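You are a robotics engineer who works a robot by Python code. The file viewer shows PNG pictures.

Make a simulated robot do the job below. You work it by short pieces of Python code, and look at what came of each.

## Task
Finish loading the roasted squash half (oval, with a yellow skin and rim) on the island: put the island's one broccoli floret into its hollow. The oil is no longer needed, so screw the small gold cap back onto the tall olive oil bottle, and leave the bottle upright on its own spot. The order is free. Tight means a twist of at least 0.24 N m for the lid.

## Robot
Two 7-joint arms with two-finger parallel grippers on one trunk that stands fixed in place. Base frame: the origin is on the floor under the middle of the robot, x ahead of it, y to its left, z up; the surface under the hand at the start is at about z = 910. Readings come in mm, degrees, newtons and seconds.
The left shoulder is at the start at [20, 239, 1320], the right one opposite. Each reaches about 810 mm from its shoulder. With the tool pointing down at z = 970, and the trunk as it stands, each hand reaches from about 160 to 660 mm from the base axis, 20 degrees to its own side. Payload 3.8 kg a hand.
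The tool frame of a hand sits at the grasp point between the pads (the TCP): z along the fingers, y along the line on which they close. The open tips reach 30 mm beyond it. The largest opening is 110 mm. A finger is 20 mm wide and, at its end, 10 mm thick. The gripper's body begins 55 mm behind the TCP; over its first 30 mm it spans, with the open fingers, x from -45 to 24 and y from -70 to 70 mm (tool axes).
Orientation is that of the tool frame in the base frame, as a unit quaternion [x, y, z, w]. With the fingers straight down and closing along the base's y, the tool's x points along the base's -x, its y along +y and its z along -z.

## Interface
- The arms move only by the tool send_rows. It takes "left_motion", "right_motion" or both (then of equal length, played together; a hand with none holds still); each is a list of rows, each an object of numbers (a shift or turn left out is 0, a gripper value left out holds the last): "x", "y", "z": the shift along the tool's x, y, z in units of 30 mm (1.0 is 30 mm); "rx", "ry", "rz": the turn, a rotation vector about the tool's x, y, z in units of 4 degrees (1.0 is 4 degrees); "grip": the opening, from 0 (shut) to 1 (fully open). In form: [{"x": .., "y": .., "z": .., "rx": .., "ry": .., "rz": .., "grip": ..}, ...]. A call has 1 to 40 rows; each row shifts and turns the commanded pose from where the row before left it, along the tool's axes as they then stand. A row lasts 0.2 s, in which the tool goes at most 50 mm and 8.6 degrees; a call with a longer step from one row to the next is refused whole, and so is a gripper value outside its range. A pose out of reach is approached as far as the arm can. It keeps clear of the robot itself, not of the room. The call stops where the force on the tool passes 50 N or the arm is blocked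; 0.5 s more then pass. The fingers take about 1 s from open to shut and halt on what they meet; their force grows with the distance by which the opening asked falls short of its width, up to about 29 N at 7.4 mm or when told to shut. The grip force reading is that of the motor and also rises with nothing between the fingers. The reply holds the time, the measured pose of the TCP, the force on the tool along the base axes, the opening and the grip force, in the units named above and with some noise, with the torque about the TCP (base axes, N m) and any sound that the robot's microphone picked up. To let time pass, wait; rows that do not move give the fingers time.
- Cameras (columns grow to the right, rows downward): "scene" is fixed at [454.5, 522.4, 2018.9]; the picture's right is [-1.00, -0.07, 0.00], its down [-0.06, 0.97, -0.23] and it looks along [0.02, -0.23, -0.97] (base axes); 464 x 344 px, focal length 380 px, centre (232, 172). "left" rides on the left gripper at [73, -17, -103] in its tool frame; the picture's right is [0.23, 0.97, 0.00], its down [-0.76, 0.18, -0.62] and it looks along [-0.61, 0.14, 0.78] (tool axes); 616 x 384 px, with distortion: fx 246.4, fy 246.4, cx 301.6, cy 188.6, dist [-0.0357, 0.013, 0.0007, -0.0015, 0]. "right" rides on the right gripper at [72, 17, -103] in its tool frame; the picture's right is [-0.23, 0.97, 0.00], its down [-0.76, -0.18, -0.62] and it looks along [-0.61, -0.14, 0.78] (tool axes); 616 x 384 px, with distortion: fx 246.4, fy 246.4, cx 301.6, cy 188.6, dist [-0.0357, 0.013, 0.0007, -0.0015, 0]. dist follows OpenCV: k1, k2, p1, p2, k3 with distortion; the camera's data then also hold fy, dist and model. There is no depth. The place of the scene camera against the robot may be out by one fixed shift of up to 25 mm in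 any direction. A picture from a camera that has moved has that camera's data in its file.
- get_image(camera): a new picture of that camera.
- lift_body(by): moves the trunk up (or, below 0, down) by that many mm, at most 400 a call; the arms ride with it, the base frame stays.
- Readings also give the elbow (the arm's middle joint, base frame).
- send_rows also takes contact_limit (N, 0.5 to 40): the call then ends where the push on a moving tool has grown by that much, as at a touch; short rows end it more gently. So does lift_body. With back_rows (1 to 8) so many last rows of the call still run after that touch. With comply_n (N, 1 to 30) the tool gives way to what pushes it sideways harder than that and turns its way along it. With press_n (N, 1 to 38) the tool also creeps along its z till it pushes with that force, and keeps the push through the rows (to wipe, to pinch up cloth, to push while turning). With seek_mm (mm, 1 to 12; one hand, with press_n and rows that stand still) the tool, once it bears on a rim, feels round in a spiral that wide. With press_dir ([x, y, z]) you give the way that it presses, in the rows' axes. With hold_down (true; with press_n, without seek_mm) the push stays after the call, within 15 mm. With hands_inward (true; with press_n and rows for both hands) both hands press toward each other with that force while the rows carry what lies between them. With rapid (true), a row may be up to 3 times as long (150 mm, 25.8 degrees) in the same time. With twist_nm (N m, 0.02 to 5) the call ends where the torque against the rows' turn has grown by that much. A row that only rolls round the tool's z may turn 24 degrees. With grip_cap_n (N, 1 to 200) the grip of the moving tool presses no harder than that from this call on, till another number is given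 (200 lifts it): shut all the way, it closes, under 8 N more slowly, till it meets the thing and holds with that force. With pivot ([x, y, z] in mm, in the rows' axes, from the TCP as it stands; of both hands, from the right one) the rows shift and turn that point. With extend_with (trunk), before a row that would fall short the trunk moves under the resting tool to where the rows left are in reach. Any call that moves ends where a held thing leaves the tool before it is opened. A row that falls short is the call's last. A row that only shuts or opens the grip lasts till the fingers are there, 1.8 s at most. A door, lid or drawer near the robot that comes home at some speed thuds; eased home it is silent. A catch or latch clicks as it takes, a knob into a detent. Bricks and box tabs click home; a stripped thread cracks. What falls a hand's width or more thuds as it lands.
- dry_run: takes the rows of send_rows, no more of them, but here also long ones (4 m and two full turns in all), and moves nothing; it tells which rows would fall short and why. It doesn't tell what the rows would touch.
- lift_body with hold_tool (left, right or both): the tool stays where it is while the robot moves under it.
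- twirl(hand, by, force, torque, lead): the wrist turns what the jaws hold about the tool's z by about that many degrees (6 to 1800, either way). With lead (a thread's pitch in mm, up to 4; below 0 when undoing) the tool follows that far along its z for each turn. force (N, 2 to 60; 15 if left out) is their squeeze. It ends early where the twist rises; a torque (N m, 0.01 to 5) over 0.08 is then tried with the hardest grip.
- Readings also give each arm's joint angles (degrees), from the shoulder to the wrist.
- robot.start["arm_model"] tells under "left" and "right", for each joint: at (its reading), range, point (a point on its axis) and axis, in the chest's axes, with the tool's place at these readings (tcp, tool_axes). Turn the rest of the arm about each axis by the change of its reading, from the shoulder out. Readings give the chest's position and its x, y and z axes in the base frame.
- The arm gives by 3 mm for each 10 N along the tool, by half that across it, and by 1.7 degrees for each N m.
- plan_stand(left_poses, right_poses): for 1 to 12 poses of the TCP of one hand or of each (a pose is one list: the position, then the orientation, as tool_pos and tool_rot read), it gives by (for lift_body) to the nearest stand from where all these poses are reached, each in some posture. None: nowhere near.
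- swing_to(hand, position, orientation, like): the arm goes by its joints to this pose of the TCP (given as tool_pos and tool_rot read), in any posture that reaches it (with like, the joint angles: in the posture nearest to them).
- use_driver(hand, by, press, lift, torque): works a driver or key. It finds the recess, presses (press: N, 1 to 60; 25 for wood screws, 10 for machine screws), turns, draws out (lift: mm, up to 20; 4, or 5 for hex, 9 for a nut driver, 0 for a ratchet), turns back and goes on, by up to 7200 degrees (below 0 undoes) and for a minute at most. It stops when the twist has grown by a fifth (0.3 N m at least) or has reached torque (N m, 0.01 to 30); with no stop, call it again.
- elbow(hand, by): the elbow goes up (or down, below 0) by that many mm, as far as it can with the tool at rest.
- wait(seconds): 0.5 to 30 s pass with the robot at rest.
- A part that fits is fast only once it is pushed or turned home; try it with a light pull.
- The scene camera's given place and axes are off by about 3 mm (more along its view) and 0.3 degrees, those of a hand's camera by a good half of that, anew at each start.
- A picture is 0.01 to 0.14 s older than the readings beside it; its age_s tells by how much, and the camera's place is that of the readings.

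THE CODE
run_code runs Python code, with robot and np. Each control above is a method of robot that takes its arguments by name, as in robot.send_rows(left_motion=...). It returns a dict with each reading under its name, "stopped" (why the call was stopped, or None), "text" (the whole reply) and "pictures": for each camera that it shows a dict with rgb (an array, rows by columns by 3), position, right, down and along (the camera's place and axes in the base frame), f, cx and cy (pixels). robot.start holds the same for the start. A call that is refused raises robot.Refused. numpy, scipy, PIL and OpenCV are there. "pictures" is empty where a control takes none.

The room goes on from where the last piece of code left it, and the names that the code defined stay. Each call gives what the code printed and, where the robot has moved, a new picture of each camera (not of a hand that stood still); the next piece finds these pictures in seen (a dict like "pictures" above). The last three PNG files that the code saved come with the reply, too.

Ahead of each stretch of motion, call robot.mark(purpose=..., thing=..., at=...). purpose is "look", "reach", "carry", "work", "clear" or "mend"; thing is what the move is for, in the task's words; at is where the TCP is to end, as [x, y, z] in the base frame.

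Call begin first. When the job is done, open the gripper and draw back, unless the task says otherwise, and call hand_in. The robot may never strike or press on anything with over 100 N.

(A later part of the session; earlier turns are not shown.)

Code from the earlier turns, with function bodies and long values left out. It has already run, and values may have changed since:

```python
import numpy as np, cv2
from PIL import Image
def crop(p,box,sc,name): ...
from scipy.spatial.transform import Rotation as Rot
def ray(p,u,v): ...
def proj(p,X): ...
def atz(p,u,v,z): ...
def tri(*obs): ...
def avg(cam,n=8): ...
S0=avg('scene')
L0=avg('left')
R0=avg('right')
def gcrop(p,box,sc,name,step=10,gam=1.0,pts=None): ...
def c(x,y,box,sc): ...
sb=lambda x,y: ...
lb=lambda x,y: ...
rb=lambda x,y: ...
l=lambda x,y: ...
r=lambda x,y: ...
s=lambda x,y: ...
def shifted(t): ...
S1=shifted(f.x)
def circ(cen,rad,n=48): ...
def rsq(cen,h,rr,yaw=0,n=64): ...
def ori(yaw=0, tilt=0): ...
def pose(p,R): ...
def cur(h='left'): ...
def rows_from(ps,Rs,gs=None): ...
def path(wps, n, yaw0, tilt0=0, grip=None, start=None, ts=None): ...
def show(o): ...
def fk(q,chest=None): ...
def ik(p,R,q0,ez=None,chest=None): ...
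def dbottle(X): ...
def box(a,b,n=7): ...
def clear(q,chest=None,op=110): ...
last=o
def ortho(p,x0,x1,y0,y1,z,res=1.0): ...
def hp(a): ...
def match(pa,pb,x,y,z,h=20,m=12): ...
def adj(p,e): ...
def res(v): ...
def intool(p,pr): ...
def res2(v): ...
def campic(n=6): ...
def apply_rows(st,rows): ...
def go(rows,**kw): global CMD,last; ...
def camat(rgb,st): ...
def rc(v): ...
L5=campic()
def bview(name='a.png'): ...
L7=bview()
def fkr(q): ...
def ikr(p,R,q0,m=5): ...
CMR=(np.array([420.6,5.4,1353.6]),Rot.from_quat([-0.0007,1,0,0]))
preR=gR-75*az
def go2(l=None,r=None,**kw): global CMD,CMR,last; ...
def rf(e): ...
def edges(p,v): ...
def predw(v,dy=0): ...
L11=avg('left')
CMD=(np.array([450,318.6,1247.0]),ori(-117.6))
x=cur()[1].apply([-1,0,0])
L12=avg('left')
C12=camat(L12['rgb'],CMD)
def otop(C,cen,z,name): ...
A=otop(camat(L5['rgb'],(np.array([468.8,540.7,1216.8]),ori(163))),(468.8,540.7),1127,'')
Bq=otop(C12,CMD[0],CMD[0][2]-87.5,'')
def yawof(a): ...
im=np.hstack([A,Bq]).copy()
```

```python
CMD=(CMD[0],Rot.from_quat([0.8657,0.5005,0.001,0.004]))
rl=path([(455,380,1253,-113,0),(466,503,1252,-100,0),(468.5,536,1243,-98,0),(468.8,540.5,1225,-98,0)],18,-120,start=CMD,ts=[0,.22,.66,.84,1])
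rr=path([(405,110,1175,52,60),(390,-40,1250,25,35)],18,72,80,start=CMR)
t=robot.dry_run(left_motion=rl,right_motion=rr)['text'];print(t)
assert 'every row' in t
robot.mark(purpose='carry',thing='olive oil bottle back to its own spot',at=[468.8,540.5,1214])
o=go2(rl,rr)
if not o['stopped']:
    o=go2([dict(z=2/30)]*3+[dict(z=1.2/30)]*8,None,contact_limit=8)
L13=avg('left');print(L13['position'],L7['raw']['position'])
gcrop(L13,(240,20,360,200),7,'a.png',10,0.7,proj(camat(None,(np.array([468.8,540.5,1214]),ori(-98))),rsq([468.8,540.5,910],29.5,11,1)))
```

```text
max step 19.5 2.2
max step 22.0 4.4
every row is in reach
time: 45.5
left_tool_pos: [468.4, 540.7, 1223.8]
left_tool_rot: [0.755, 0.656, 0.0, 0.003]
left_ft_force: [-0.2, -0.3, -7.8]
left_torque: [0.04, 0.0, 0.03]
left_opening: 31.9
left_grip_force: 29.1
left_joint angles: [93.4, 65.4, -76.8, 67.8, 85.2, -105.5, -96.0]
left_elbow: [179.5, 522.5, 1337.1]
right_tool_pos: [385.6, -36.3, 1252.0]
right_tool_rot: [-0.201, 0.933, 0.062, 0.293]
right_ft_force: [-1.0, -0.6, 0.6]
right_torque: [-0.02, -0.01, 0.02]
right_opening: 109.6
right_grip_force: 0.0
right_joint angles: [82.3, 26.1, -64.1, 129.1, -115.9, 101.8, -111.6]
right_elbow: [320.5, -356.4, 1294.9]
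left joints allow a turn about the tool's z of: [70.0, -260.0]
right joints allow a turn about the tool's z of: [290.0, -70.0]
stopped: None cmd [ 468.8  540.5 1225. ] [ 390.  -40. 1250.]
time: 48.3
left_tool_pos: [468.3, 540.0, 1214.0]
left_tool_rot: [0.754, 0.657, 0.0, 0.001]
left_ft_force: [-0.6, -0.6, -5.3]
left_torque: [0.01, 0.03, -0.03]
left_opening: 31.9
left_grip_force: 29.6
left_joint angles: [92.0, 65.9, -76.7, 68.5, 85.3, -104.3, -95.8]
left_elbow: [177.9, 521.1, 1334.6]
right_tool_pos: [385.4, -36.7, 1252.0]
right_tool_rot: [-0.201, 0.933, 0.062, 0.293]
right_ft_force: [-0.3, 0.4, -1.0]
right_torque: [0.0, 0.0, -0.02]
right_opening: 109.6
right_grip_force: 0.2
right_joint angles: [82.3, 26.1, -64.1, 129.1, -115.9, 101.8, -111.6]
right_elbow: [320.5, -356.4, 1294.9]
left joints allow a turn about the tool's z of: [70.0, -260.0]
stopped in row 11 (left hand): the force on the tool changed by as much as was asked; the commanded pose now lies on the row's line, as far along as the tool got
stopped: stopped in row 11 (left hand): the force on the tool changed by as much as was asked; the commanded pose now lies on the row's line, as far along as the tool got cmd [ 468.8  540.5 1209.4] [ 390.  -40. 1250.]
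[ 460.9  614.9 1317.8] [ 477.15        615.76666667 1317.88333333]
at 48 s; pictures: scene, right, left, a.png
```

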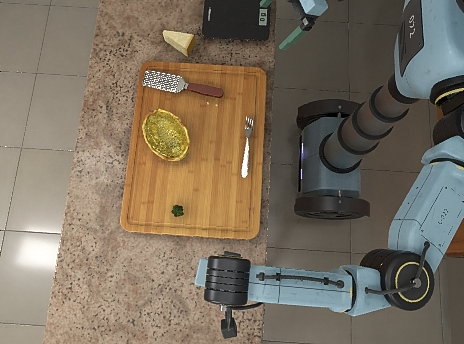

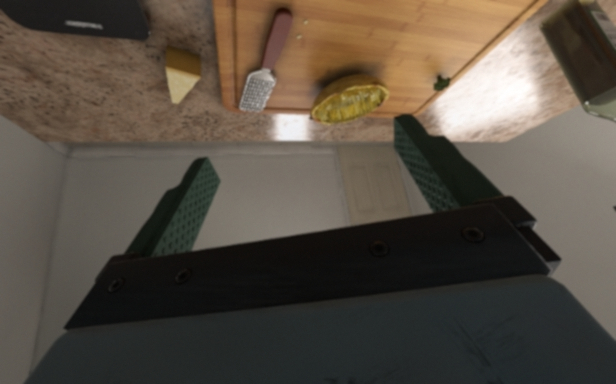

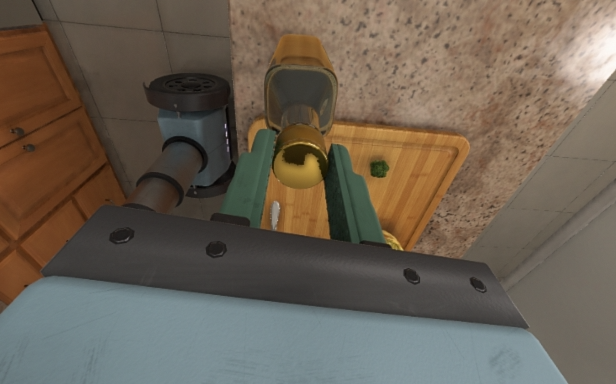

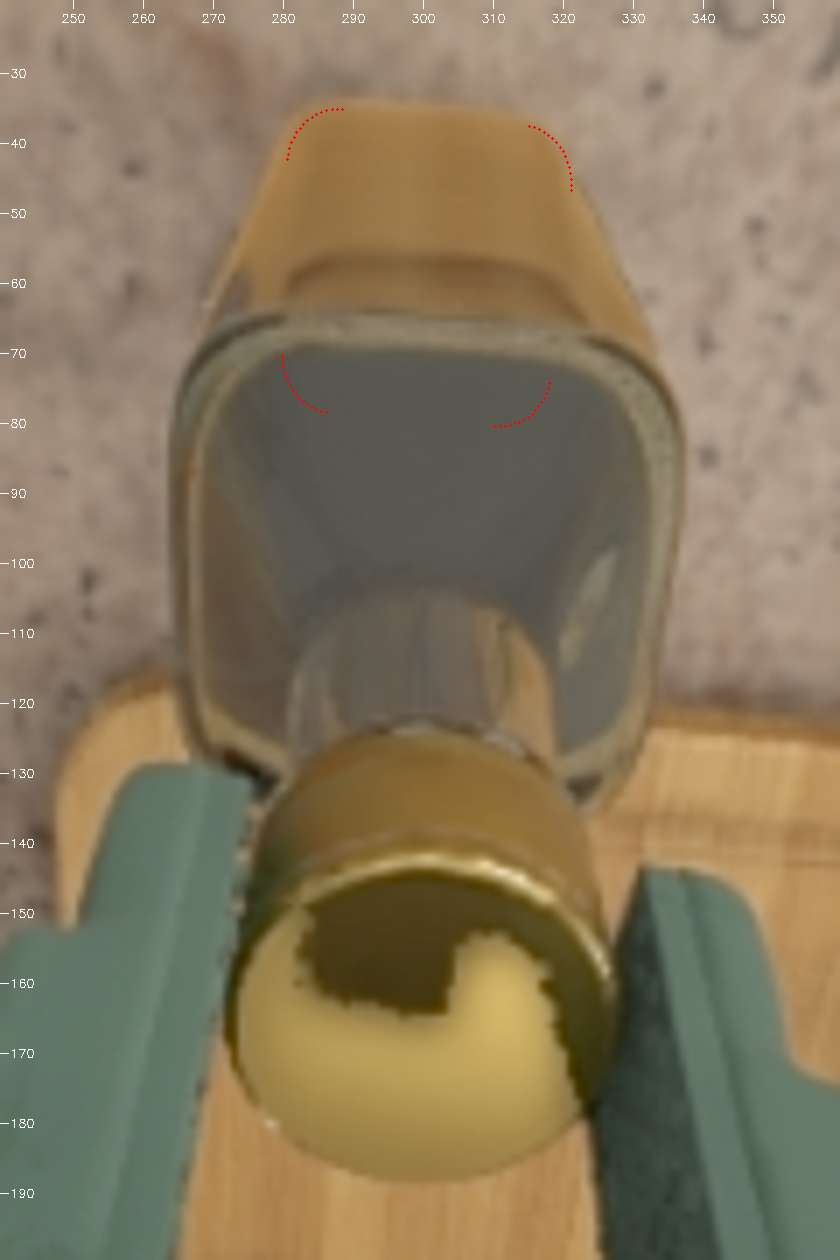

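```python
CMD=(np.array([468.8,540.5,1215.6]),ori(-98))
R13=avg('right');L7r=L7['raw']
gcrop(R13,(420,60,465,105),16,'a.png',10,0.6,proj(R13,[[620.5,382,z] for z in (931,941,951,961,971)]))
print('broc',tri((L7r,401.7,151.5),(L0,*l(1029,638)),(R0,*r(1066,432)),(S1,*s(339,954))))
ims=[]
for z in (960,972,984):
    ims.append(np.hstack([ortho(p,595,755,85,255,z,0.5) for p in (S1,L11,L7r,R0)]))
Image.fromarray(np.vstack(ims)).save('b.png')
for x,y in [(673,170),(660,190),(685,150),(650,160),(695,180),(660,215)]:
    sc=[]
    for z in np.arange(935,1000,2.):
        A=[hp(ortho(p,x-16,x+16,y-16,y+16,z)).ravel() for p in (S1,L11,L7r)]
        sc.append((round(np.corrcoef(A[0],A[1])[0,1],2),round(np.corrcoef(A[2],A[1])[0,1],2),z))
    sc=np.array(sc);print((x,y),sc[sc[:,0].argmax()][[0,2]],sc[sc[:,1].argmax()][[1,2]])
Image.fromarray(np.hstack([ortho(p,590,650,352,412,955,0.2) for p in (S1,L0,L7r,L13)])).save('c.png')
```

```text
broc (array([621.7, 382.3, 952.6]), [1.4, 1.5, 1.5, 0.6])
(673, 170) [  0.42 959.  ] [  0.68 969.  ]
(660, 190) [  0.28 959.  ] [  0.3 947. ]
(685, 150) [  0.34 959.  ] [  0.66 971.  ]
(650, 160) [  0.44 979.  ] [  0.33 975.  ]
(695, 180) [  0.36 989.  ] [  0.49 971.  ]
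(660, 215) [  0.61 977.  ] [  0.44 985.  ]
at 48 s; pictures: a.png, b.png, c.png
```

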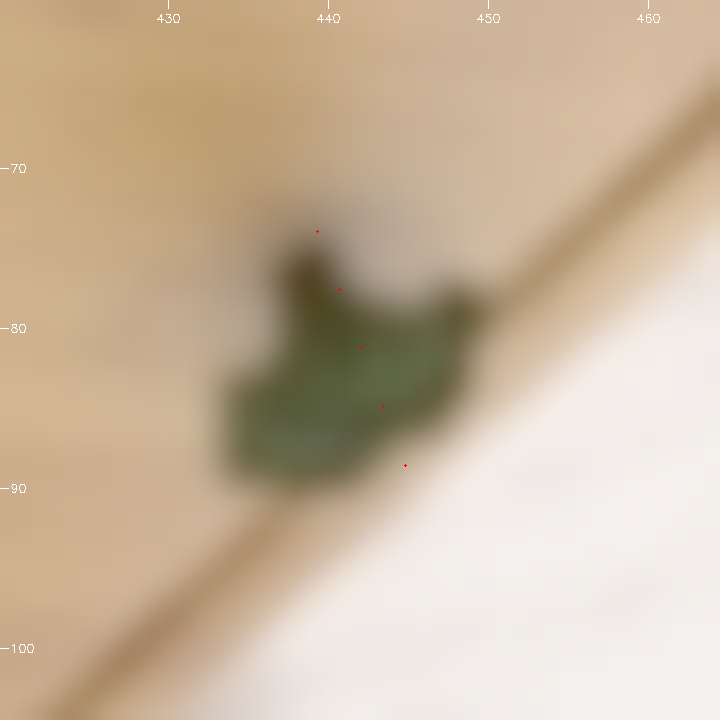

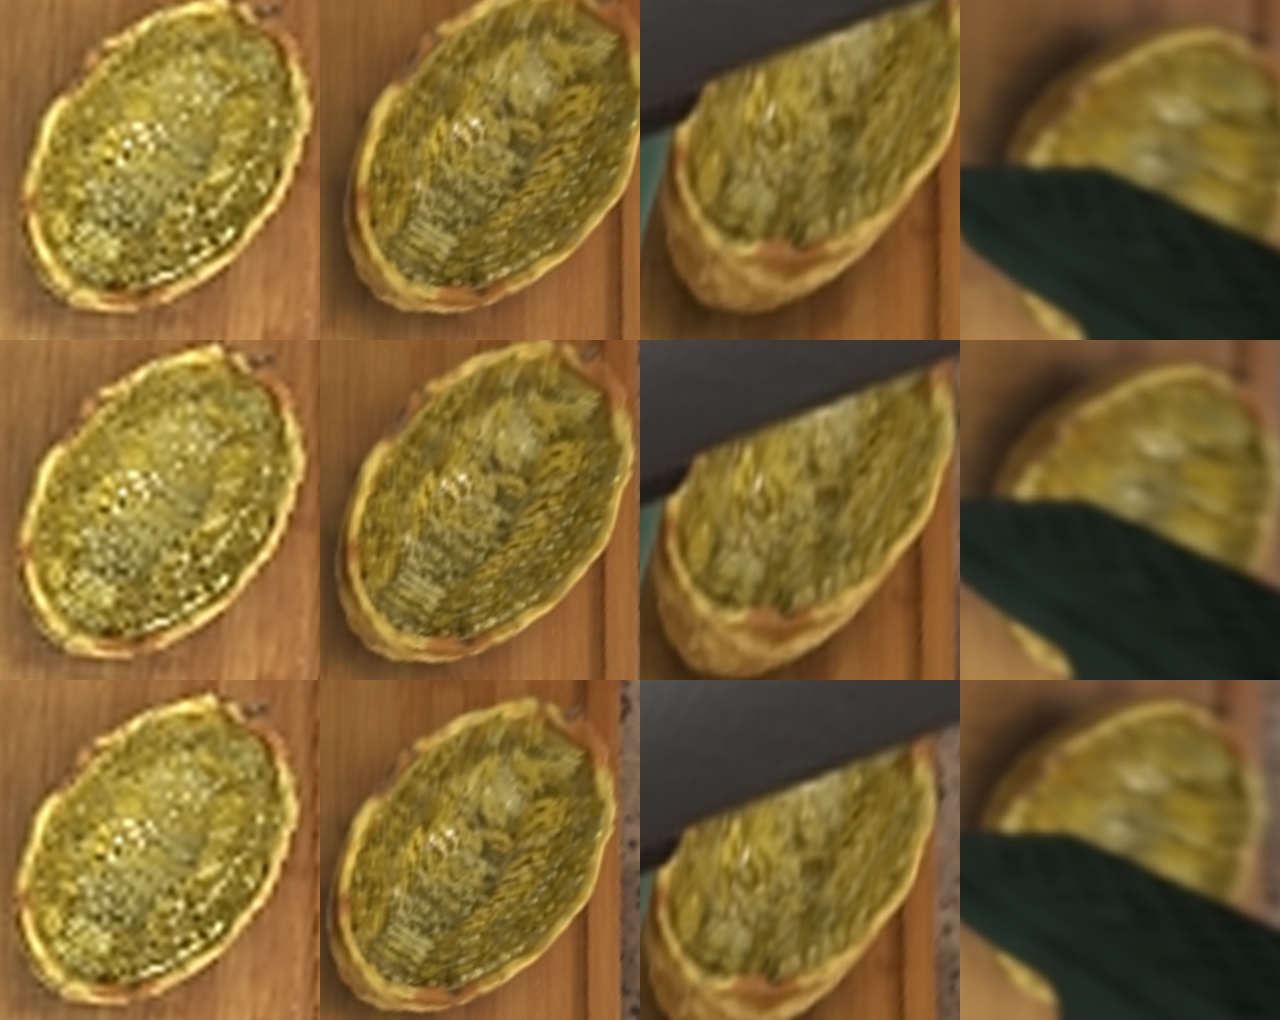

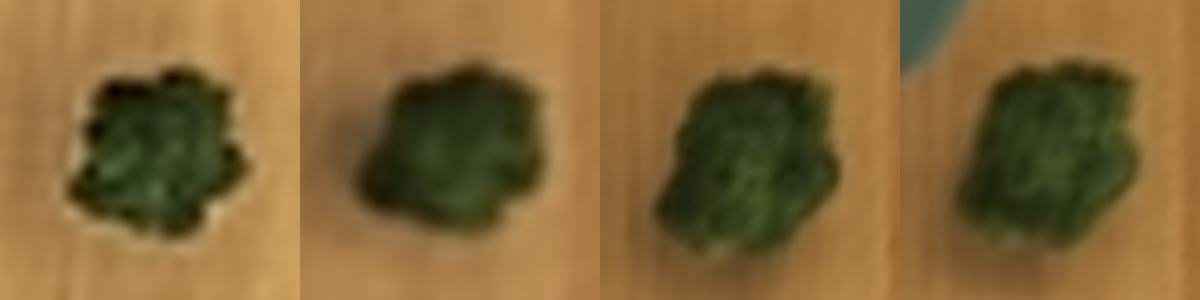

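```python
RB=ori(0,22);azb=RB.apply([0,0,1]);head=np.array([621,382.3,953.]);gB=head-19*azb;preB=gB-50*azb
rel=[dict(z=1.5/30),dict(grip=0.55)]+[dict(z=-a/30) for a in (7,14,16)]
st=apply_rows(CMD,rel)[-1]
rb_=path([(500,490,1252,-80,3),(565,405,1170,-32,14),(*preB,0,22)],19,-98,start=st,ts=[0,.2,.62,1])
q=np.array(last['left_joint angles']);mn=[]
for i,(p,R) in enumerate(apply_rows(st,rb_+[dict(z=50/30)])):
    q,e,el=ik(p,R,q,1233+(p[2]-942)*.35);mn.append(int(min(clear(q,op=62).values())))
print(mn)
t=robot.dry_run(left_motion=rel+rb_+[dict(z=50/30)])['text'];print(t);assert 'every row' in t and min(mn)>15
robot.mark(purpose='clear',thing='small gold cap on the olive oil bottle',at=[float(a) for a in st[0]])
o=go(rel)
if not o['stopped'] and o['left_opening']>55:
    robot.mark(purpose='reach',thing='broccoli floret',at=[float(a) for a in gB])
    o=go(rb_)
L14=avg('left');C14=camat(L14['rgb'],CMD)
gcrop(C14,(220,70,380,200),8,'a.png',10,0.7,proj(C14,np.vstack([circ(head,16),head,head-[0,0,22]])))
S3=avg('scene');S3['position']=S1['position']
Image.fromarray(np.hstack([ortho(p,410,530,480,600,1110,0.25) for p in (S1,S3)])).save('b.png')
```

```text
max step 27.6 7.6
[21, 21, 22, 28, 42, 58, 77, 90, 72, 58, 54, 60, 72, 83, 86, 81, 79, 81, 80, 81]
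every row is in reach
time: 50.7
left_tool_pos: [467.3, 541.3, 1248.4]
left_tool_rot: [0.754, 0.657, -0.001, 0.002]
left_ft_force: [0.3, 1.1, -0.3]
left_torque: [-0.02, 0.02, 0.01]
left_opening: 60.6
left_grip_force: 0.0
left_joint angles: [95.7, 64.0, -75.2, 65.6, 84.1, -109.1, -96.9]
left_elbow: [186.3, 515.8, 1345.5]
left joints allow a turn about the tool's z of: [70.0, -270.0]
stopped: None cmd [ 468.8  540.5 1251.1]
time: 54.9
left_tool_pos: [597.1, 382.7, 1015.2]
left_tool_rot: [-0.001, 0.982, 0.0, 0.191]
left_ft_force: [0.1, 0.4, 0.1]
left_torque: [0.0, 0.02, -0.01]
left_opening: 60.6
left_grip_force: 0.1
left_joint angles: [67.8, 48.5, -76.5, 70.6, 68.3, -61.8, 24.3]
left_elbow: [241.5, 458.8, 1239.4]
left joints allow a turn about the tool's z of: [200.0, -150.0]
stopped: None cmd [ 595.2  382.3 1017. ]
at 55 s; pictures: scene, left, a.png, b.png
```

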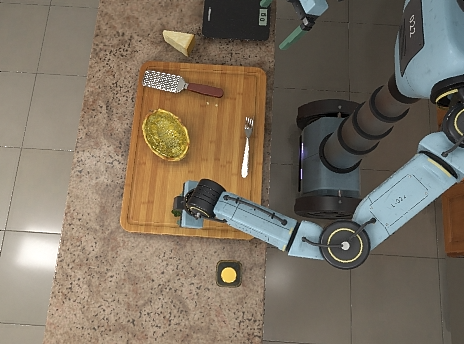

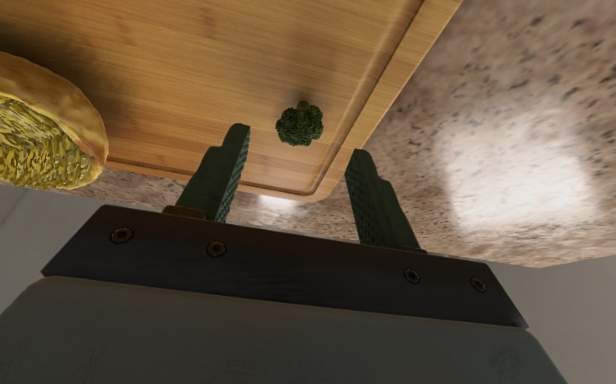

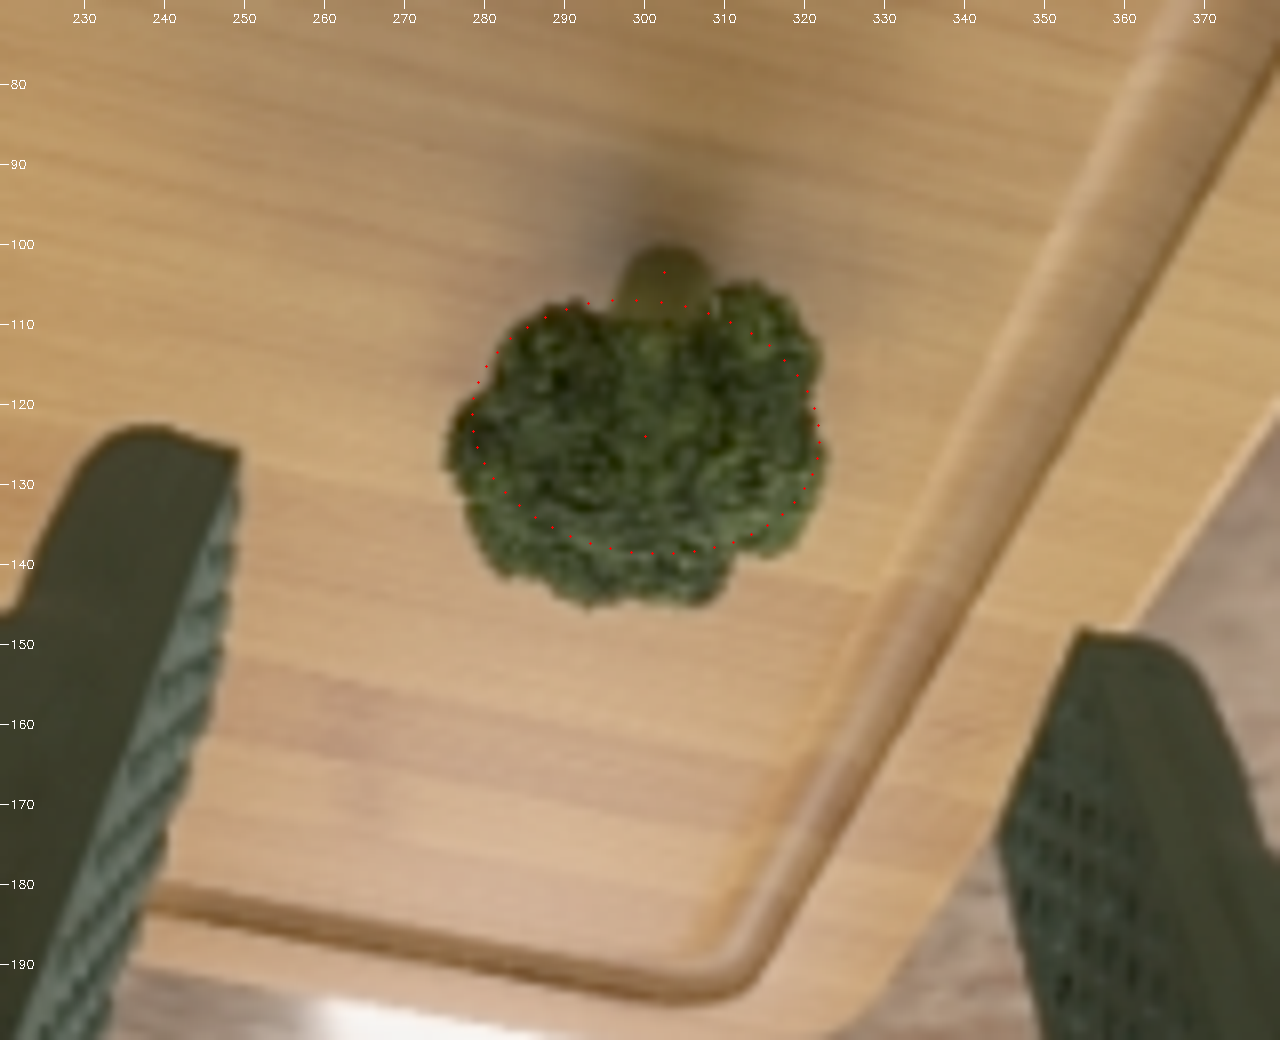

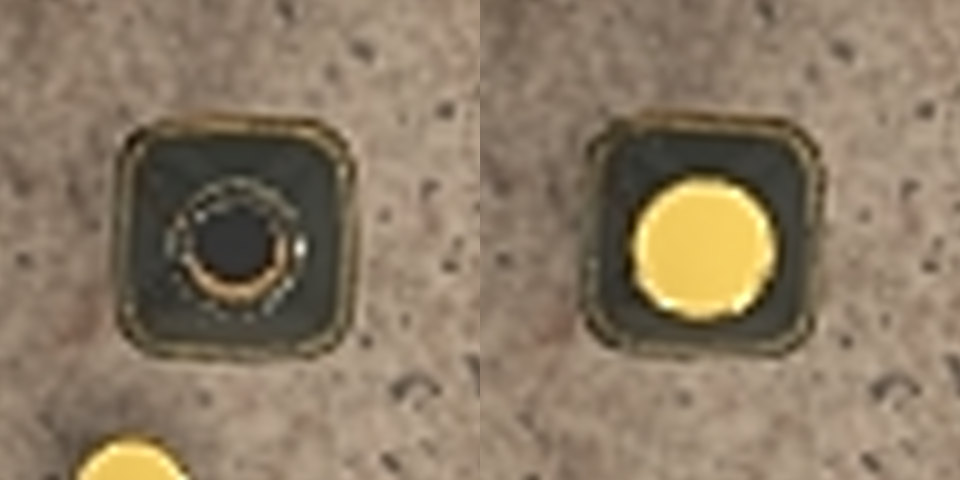

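```python
o=go([dict(z=a/30,y=-0.4*a/50/30,grip=0.47) for a in (8,14,14,9,4)]+[dict(grip=0.40),dict(grip=0.0),dict(),dict()],grip_cap_n=7)
L15=avg('left');C15=camat(L15['rgb'],CMD)
gcrop(C15,(220,90,380,220),8,'a.png',10,0.6,proj(C15,np.vstack([circ(head,16),head,head-[0,0,22]])))
```

```text
time: 58.1
left_tool_pos: [614.3, 382.5, 969.6]
left_tool_rot: [-0.001, 0.982, 0.0, 0.191]
left_ft_force: [0.1, -0.9, 0.1]
left_mean force: [0.11, -0.07, 0.27]
left_torque: [0.0, 0.0, 0.01]
left_opening: 33.3
left_grip_force: 7.4
left_joint angles: [64.8, 42.0, -76.2, 58.6, 68.6, -56.5, 19.0]
left_elbow: [257.1, 432.8, 1215.8]
left joints allow a turn about the tool's z of: [190.0, -160.0]
stopped: None cmd [613.5 381.9 971.5]
at 58 s; pictures: scene, left, a.png
```

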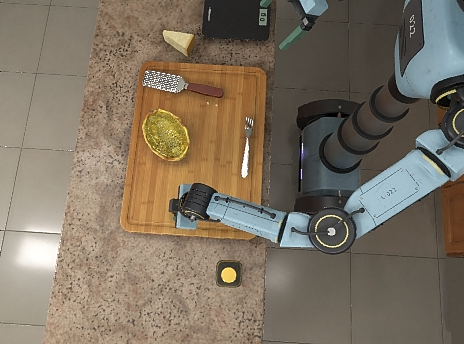

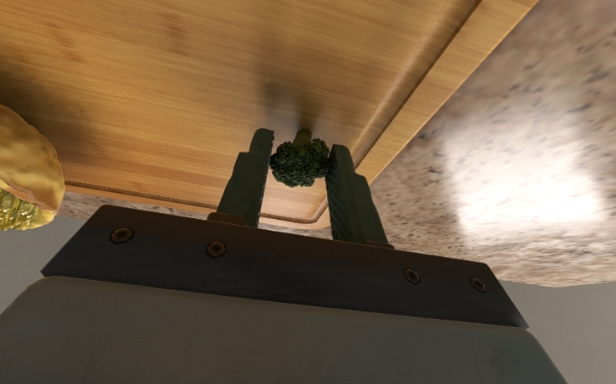

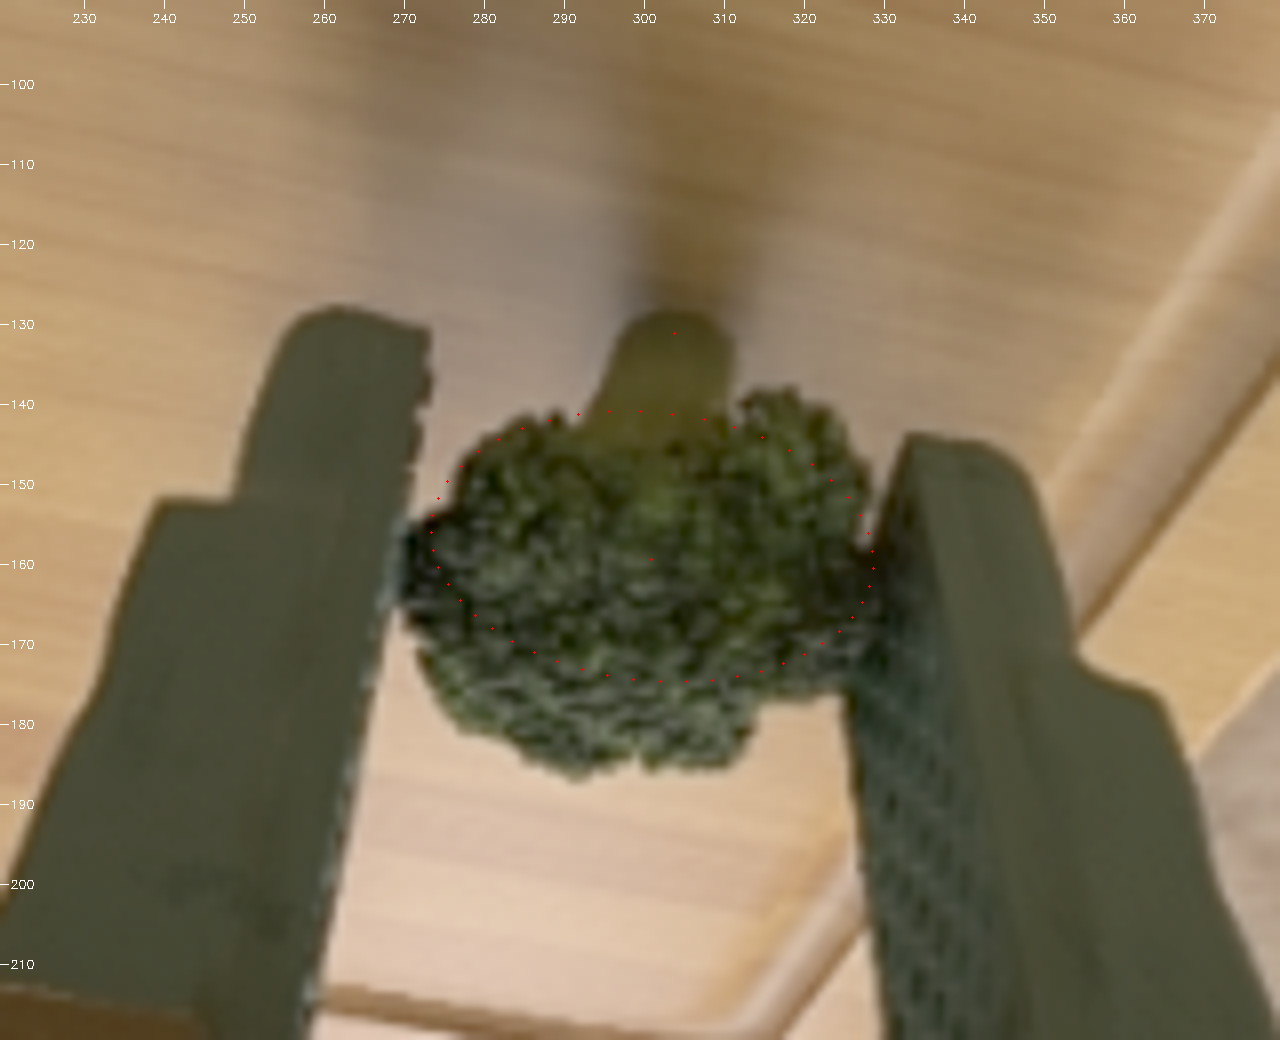

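```python
rows=path([(615,368,1015,0,22),(636,280,1055,0,22),(660,188,1053,0,22),(665,170,1030,0,22)],16,0,22,start=CMD)
t=robot.dry_run(left_motion=rows+[dict(x=0.56,z=1.39)])['text'];print(t);assert 'every row' in t
robot.mark(purpose='carry',thing='broccoli floret into the hollow of the squash half',at=[665,170,1003])
o=go(rows)
L16=avg('left');C16=camat(L16['rgb'],CMD)
gcrop(C16,(170,40,430,230),5,'a.png',20,0.7,proj(C16,[[672.5,170,z] for z in (990,975,965,955)]))
for x,y in [(665,170),(660,190),(665,150),(650,170)]:
    sc=[]
    for z in np.arange(935,1000,2.):
        A=[hp(ortho(p,x-12,x+12,y-14,y+14,z)).ravel() for p in (L16,L11)]
        sc.append((round(np.corrcoef(A[0],A[1])[0,1],2),z))
    print((x,y),max(sc))
```

```text
max step 22.7 0.0
every row is in reach
time: 61.7
left_tool_pos: [665.4, 171.0, 1027.8]
left_tool_rot: [-0.001, 0.982, 0.0, 0.191]
left_ft_force: [-0.1, 0.1, -1.1]
left_torque: [-0.03, -0.01, 0.0]
left_opening: 33.3
left_grip_force: 7.0
left_joint angles: [74.3, 16.0, -79.2, 48.1, 62.1, -66.2, 34.8]
left_elbow: [328.4, 297.0, 1236.5]
left joints allow a turn about the tool's z of: [210.0, -140.0]
stopped: None cmd [ 665.  170. 1030.]
(665, 170) (np.float64(0.38), np.float64(961.0))
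(660, 190) (np.float64(0.33), np.float64(999.0))
(665, 150) (np.float64(0.34), np.float64(991.0))
(650, 170) (np.float64(0.27), np.float64(995.0))
at 62 s; pictures: scene, left, a.png
```

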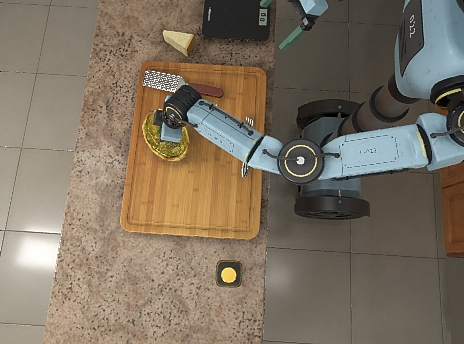

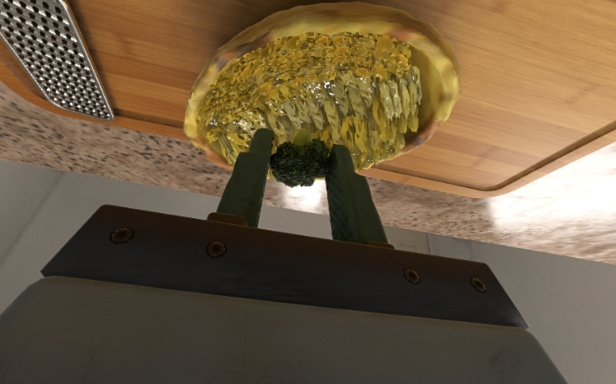

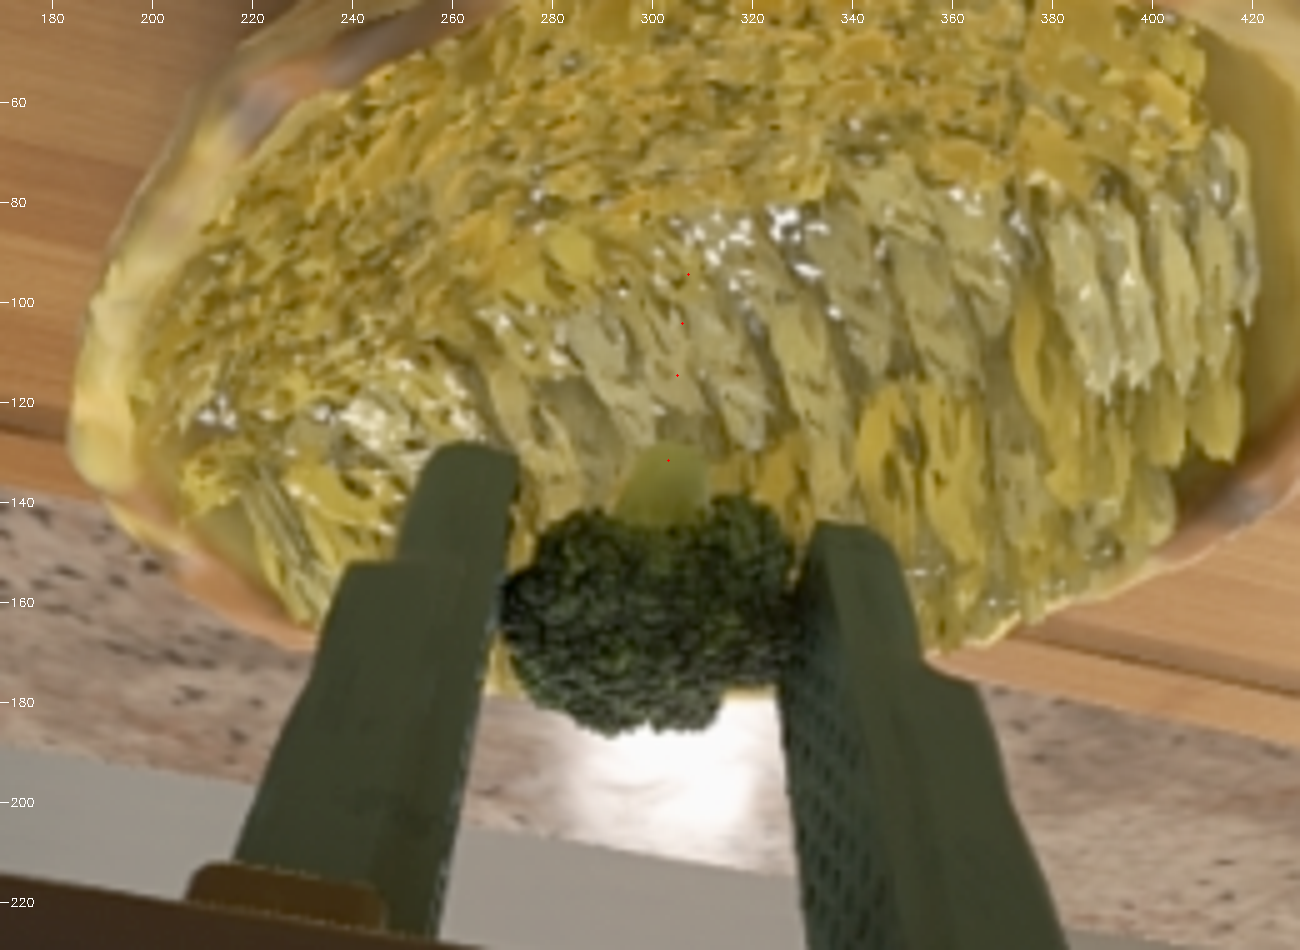

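```python
dn=CMD[1].inv().apply([0,0,-1])/30
zs=CMD[0][2]
o=go([dict(x=float(dn[0]*a),y=float(dn[1]*a),z=float(dn[2]*a)) for a in [4,4,4]+[2.5]*10],contact_limit=2)
L17=avg('left');print(L17['position']-L16['position'])
gcrop(L17,(170,40,430,230),5,'a.png',20,0.7)
```

```text
time: 65.1
left_tool_pos: [668.2, 170.7, 992.1]
left_tool_rot: [-0.001, 0.982, 0.0, 0.191]
left_ft_force: [-0.4, 0.3, 1.6]
left_torque: [-0.02, -0.01, -0.02]
left_opening: 33.3
left_grip_force: 6.8
left_joint angles: [71.4, 13.3, -79.0, 42.3, 61.1, -62.1, 32.6]
left_elbow: [326.4, 284.1, 1223.4]
left joints allow a turn about the tool's z of: [200.0, -150.0]
stopped in row 13 (left hand): the force on the tool changed by as much as was asked; the commanded pose now lies on the row's line, as far along as the tool got
stopped: stopped in row 13 (left hand): the force on the tool changed by as much as was asked; the commanded pose now lies on the row's line, as far along as the tool got cmd [665. 170. 993.]
[  1.    -0.5  -36.15]
at 65 s; pictures: scene, left, a.png
```

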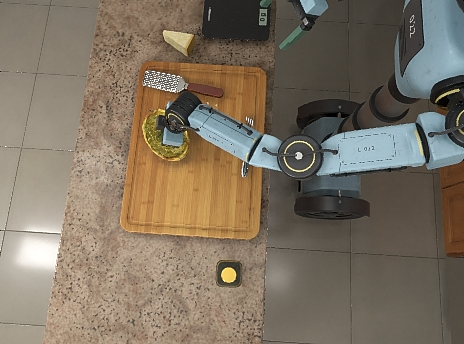

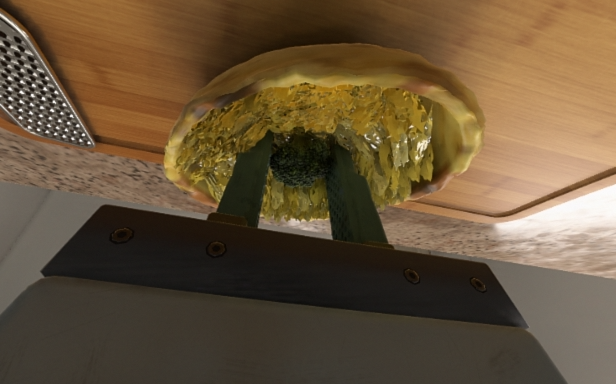

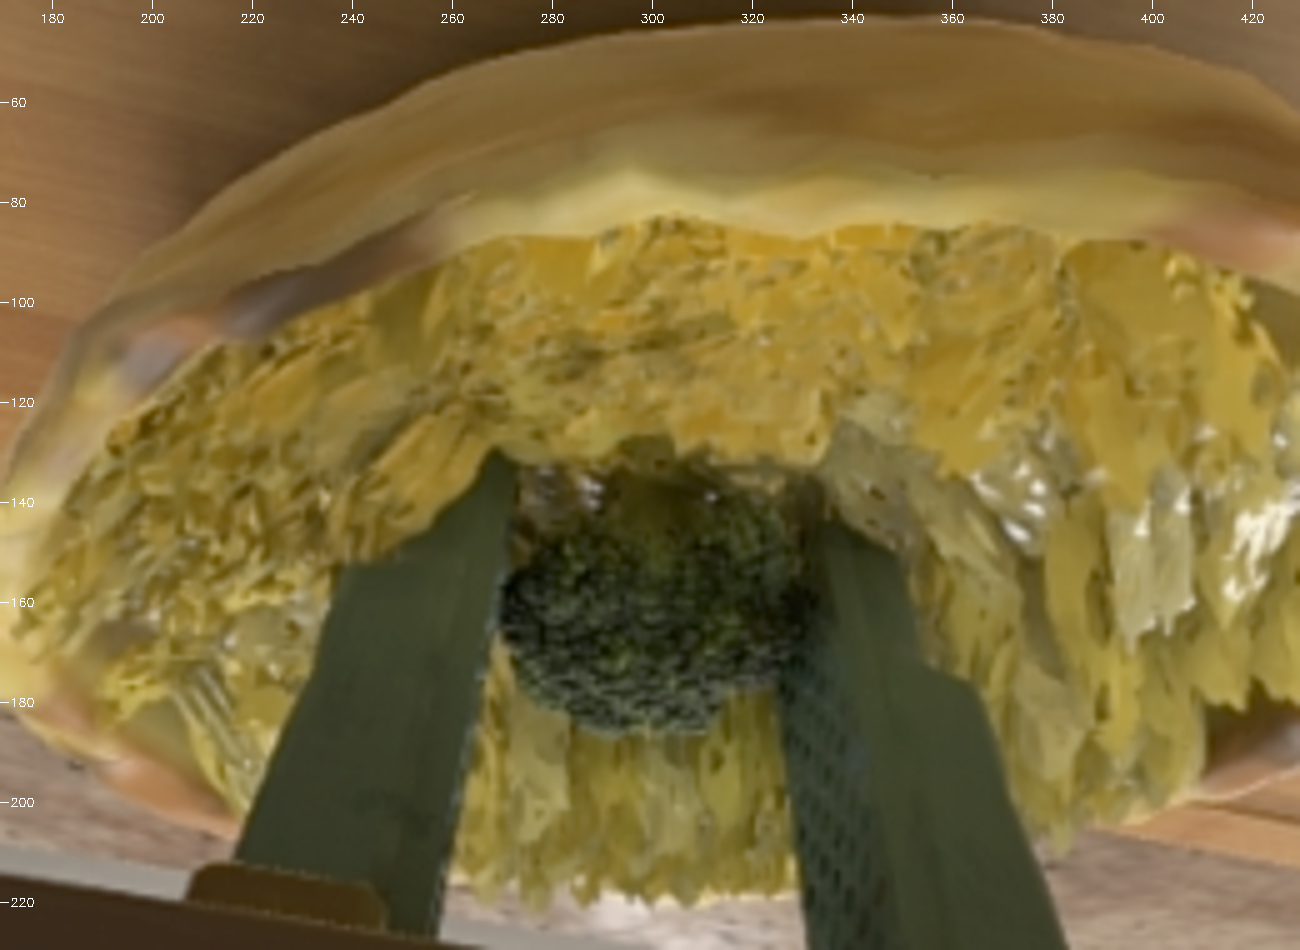

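```python
CMD=(np.array([665.5,170,993.5]),ori(0,22))
robot.mark(purpose='clear',thing='broccoli floret in the squash half',at=[510,240,1170])
op=[dict(grip=0.385),dict()]
up=path([(661,170,1020,0,22),(625,182,1090,0,20),(510,240,1170,0,12)],14,0,22,start=CMD,ts=[0,.2,.52,1])
for q_ in up[6:]: q_['grip']=1.0
t=robot.dry_run(left_motion=op+up)['text'];print(t);assert 'every row' in t
o=go(op+up)
S4=avg('scene');S4['position']=S1['position'];L18=avg('left');R18=avg('right')
a=np.hstack([p['rgb'][10:330,105:290] for p in (S0,S4)]);Image.fromarray(a).resize((a.shape[1]*4,a.shape[0]*4),Image.BICUBIC).save('a.png')
gcrop(L18,(130,0,400,190),5,'b.png',20,0.8)
```

```text
max step 29.3 1.6
every row is in reach
time: 69.0
left_tool_pos: [510.2, 240.7, 1168.3]
left_tool_rot: [-0.003, 0.994, 0.001, 0.106]
left_ft_force: [-0.5, 0.4, -0.4]
left_torque: [-0.01, -0.02, 0.01]
left_opening: 109.8
left_grip_force: 0.2
left_joint angles: [80.5, 45.2, -70.9, 98.1, 75.4, -95.4, 49.9]
left_elbow: [263.3, 447.2, 1288.4]
left joints allow a turn about the tool's z of: [220.0, -120.0]
stopped: None cmd [ 510.  240. 1170.]
at 70 s; pictures: scene, left, a.png, b.png
```

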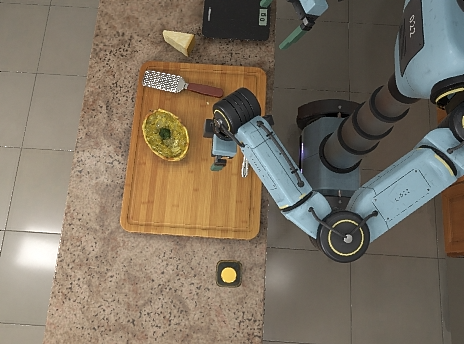

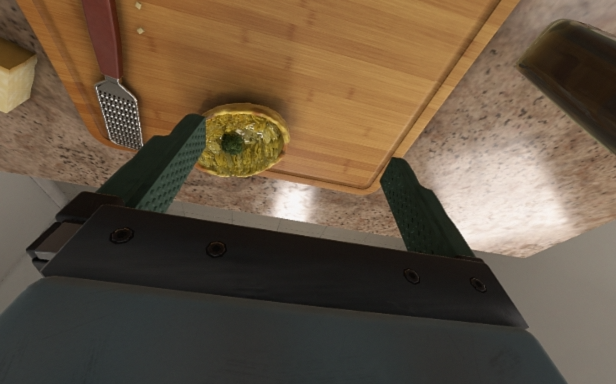

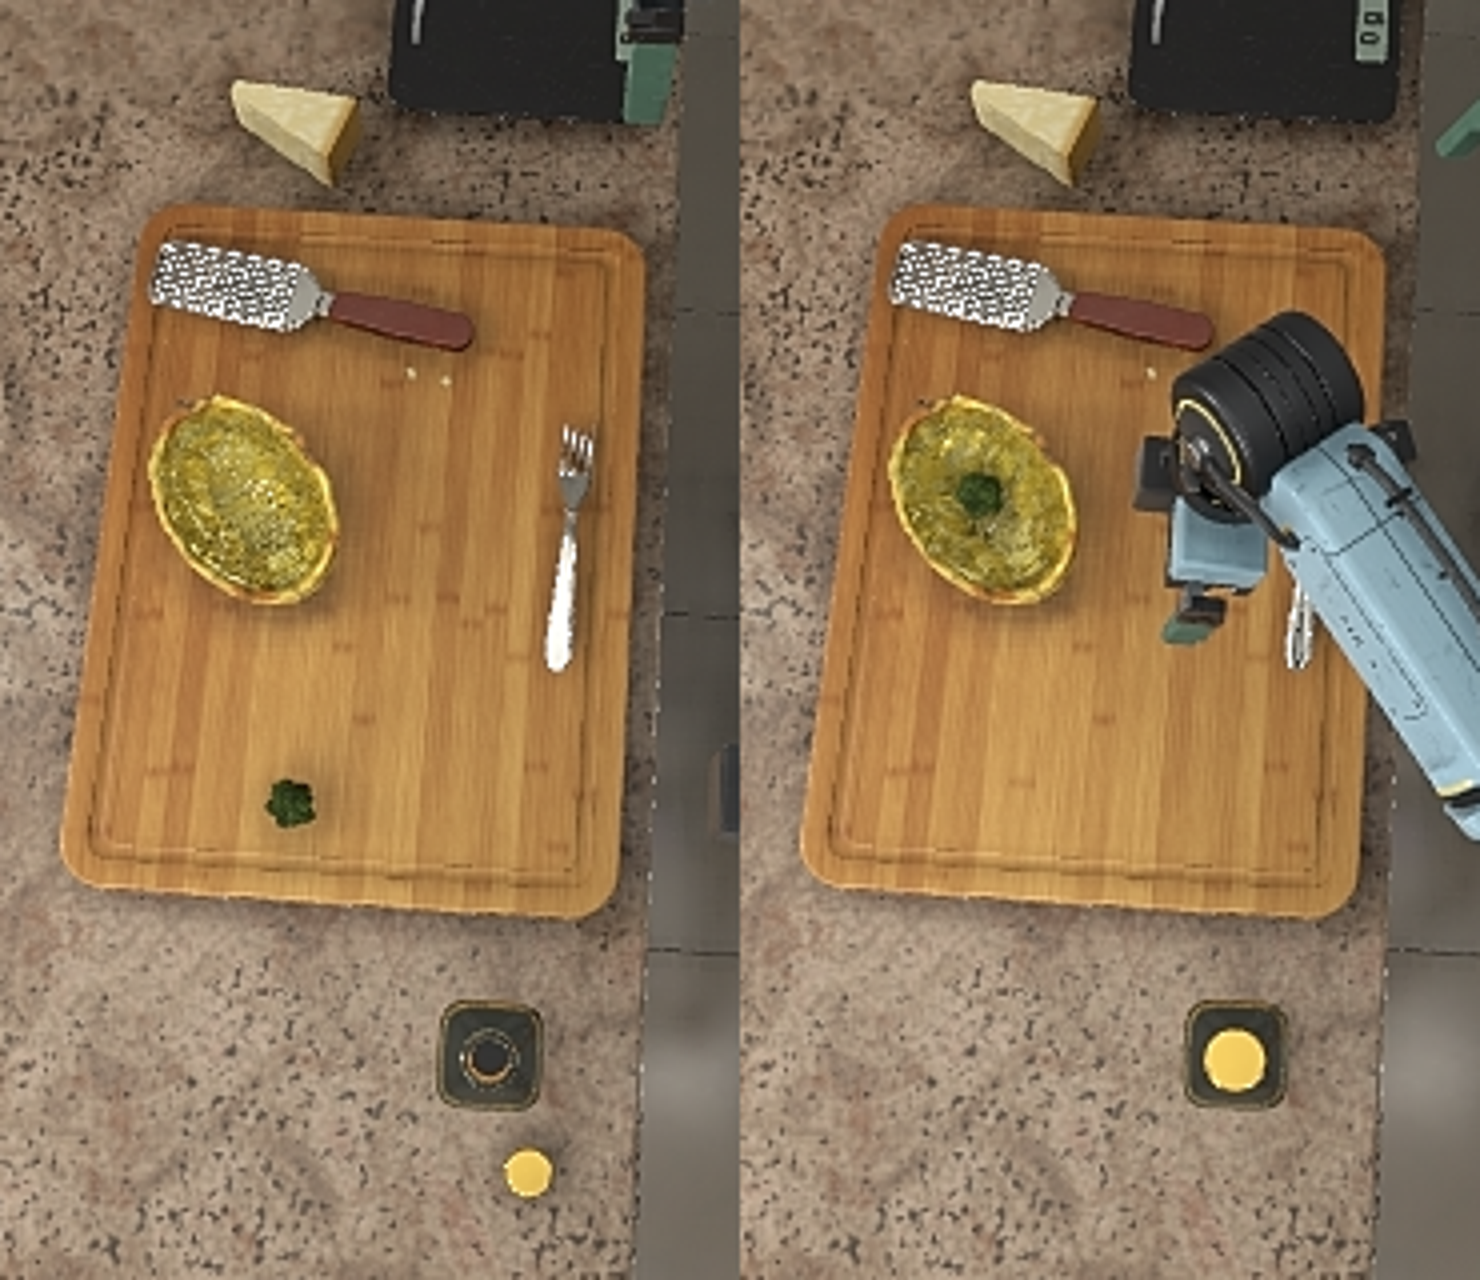

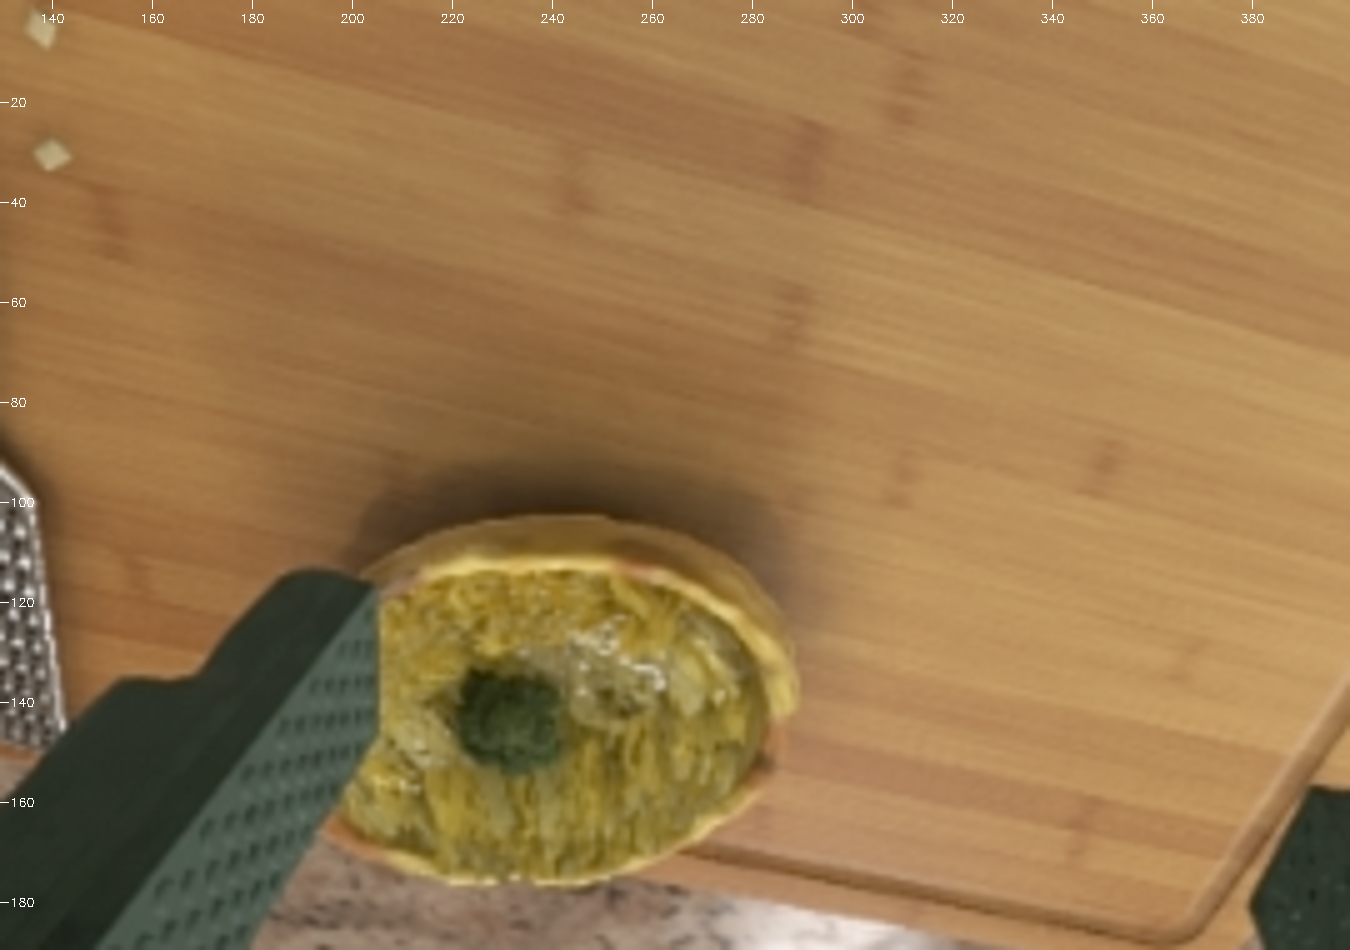

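Request:
hand_in()

```text
Handed in.
```

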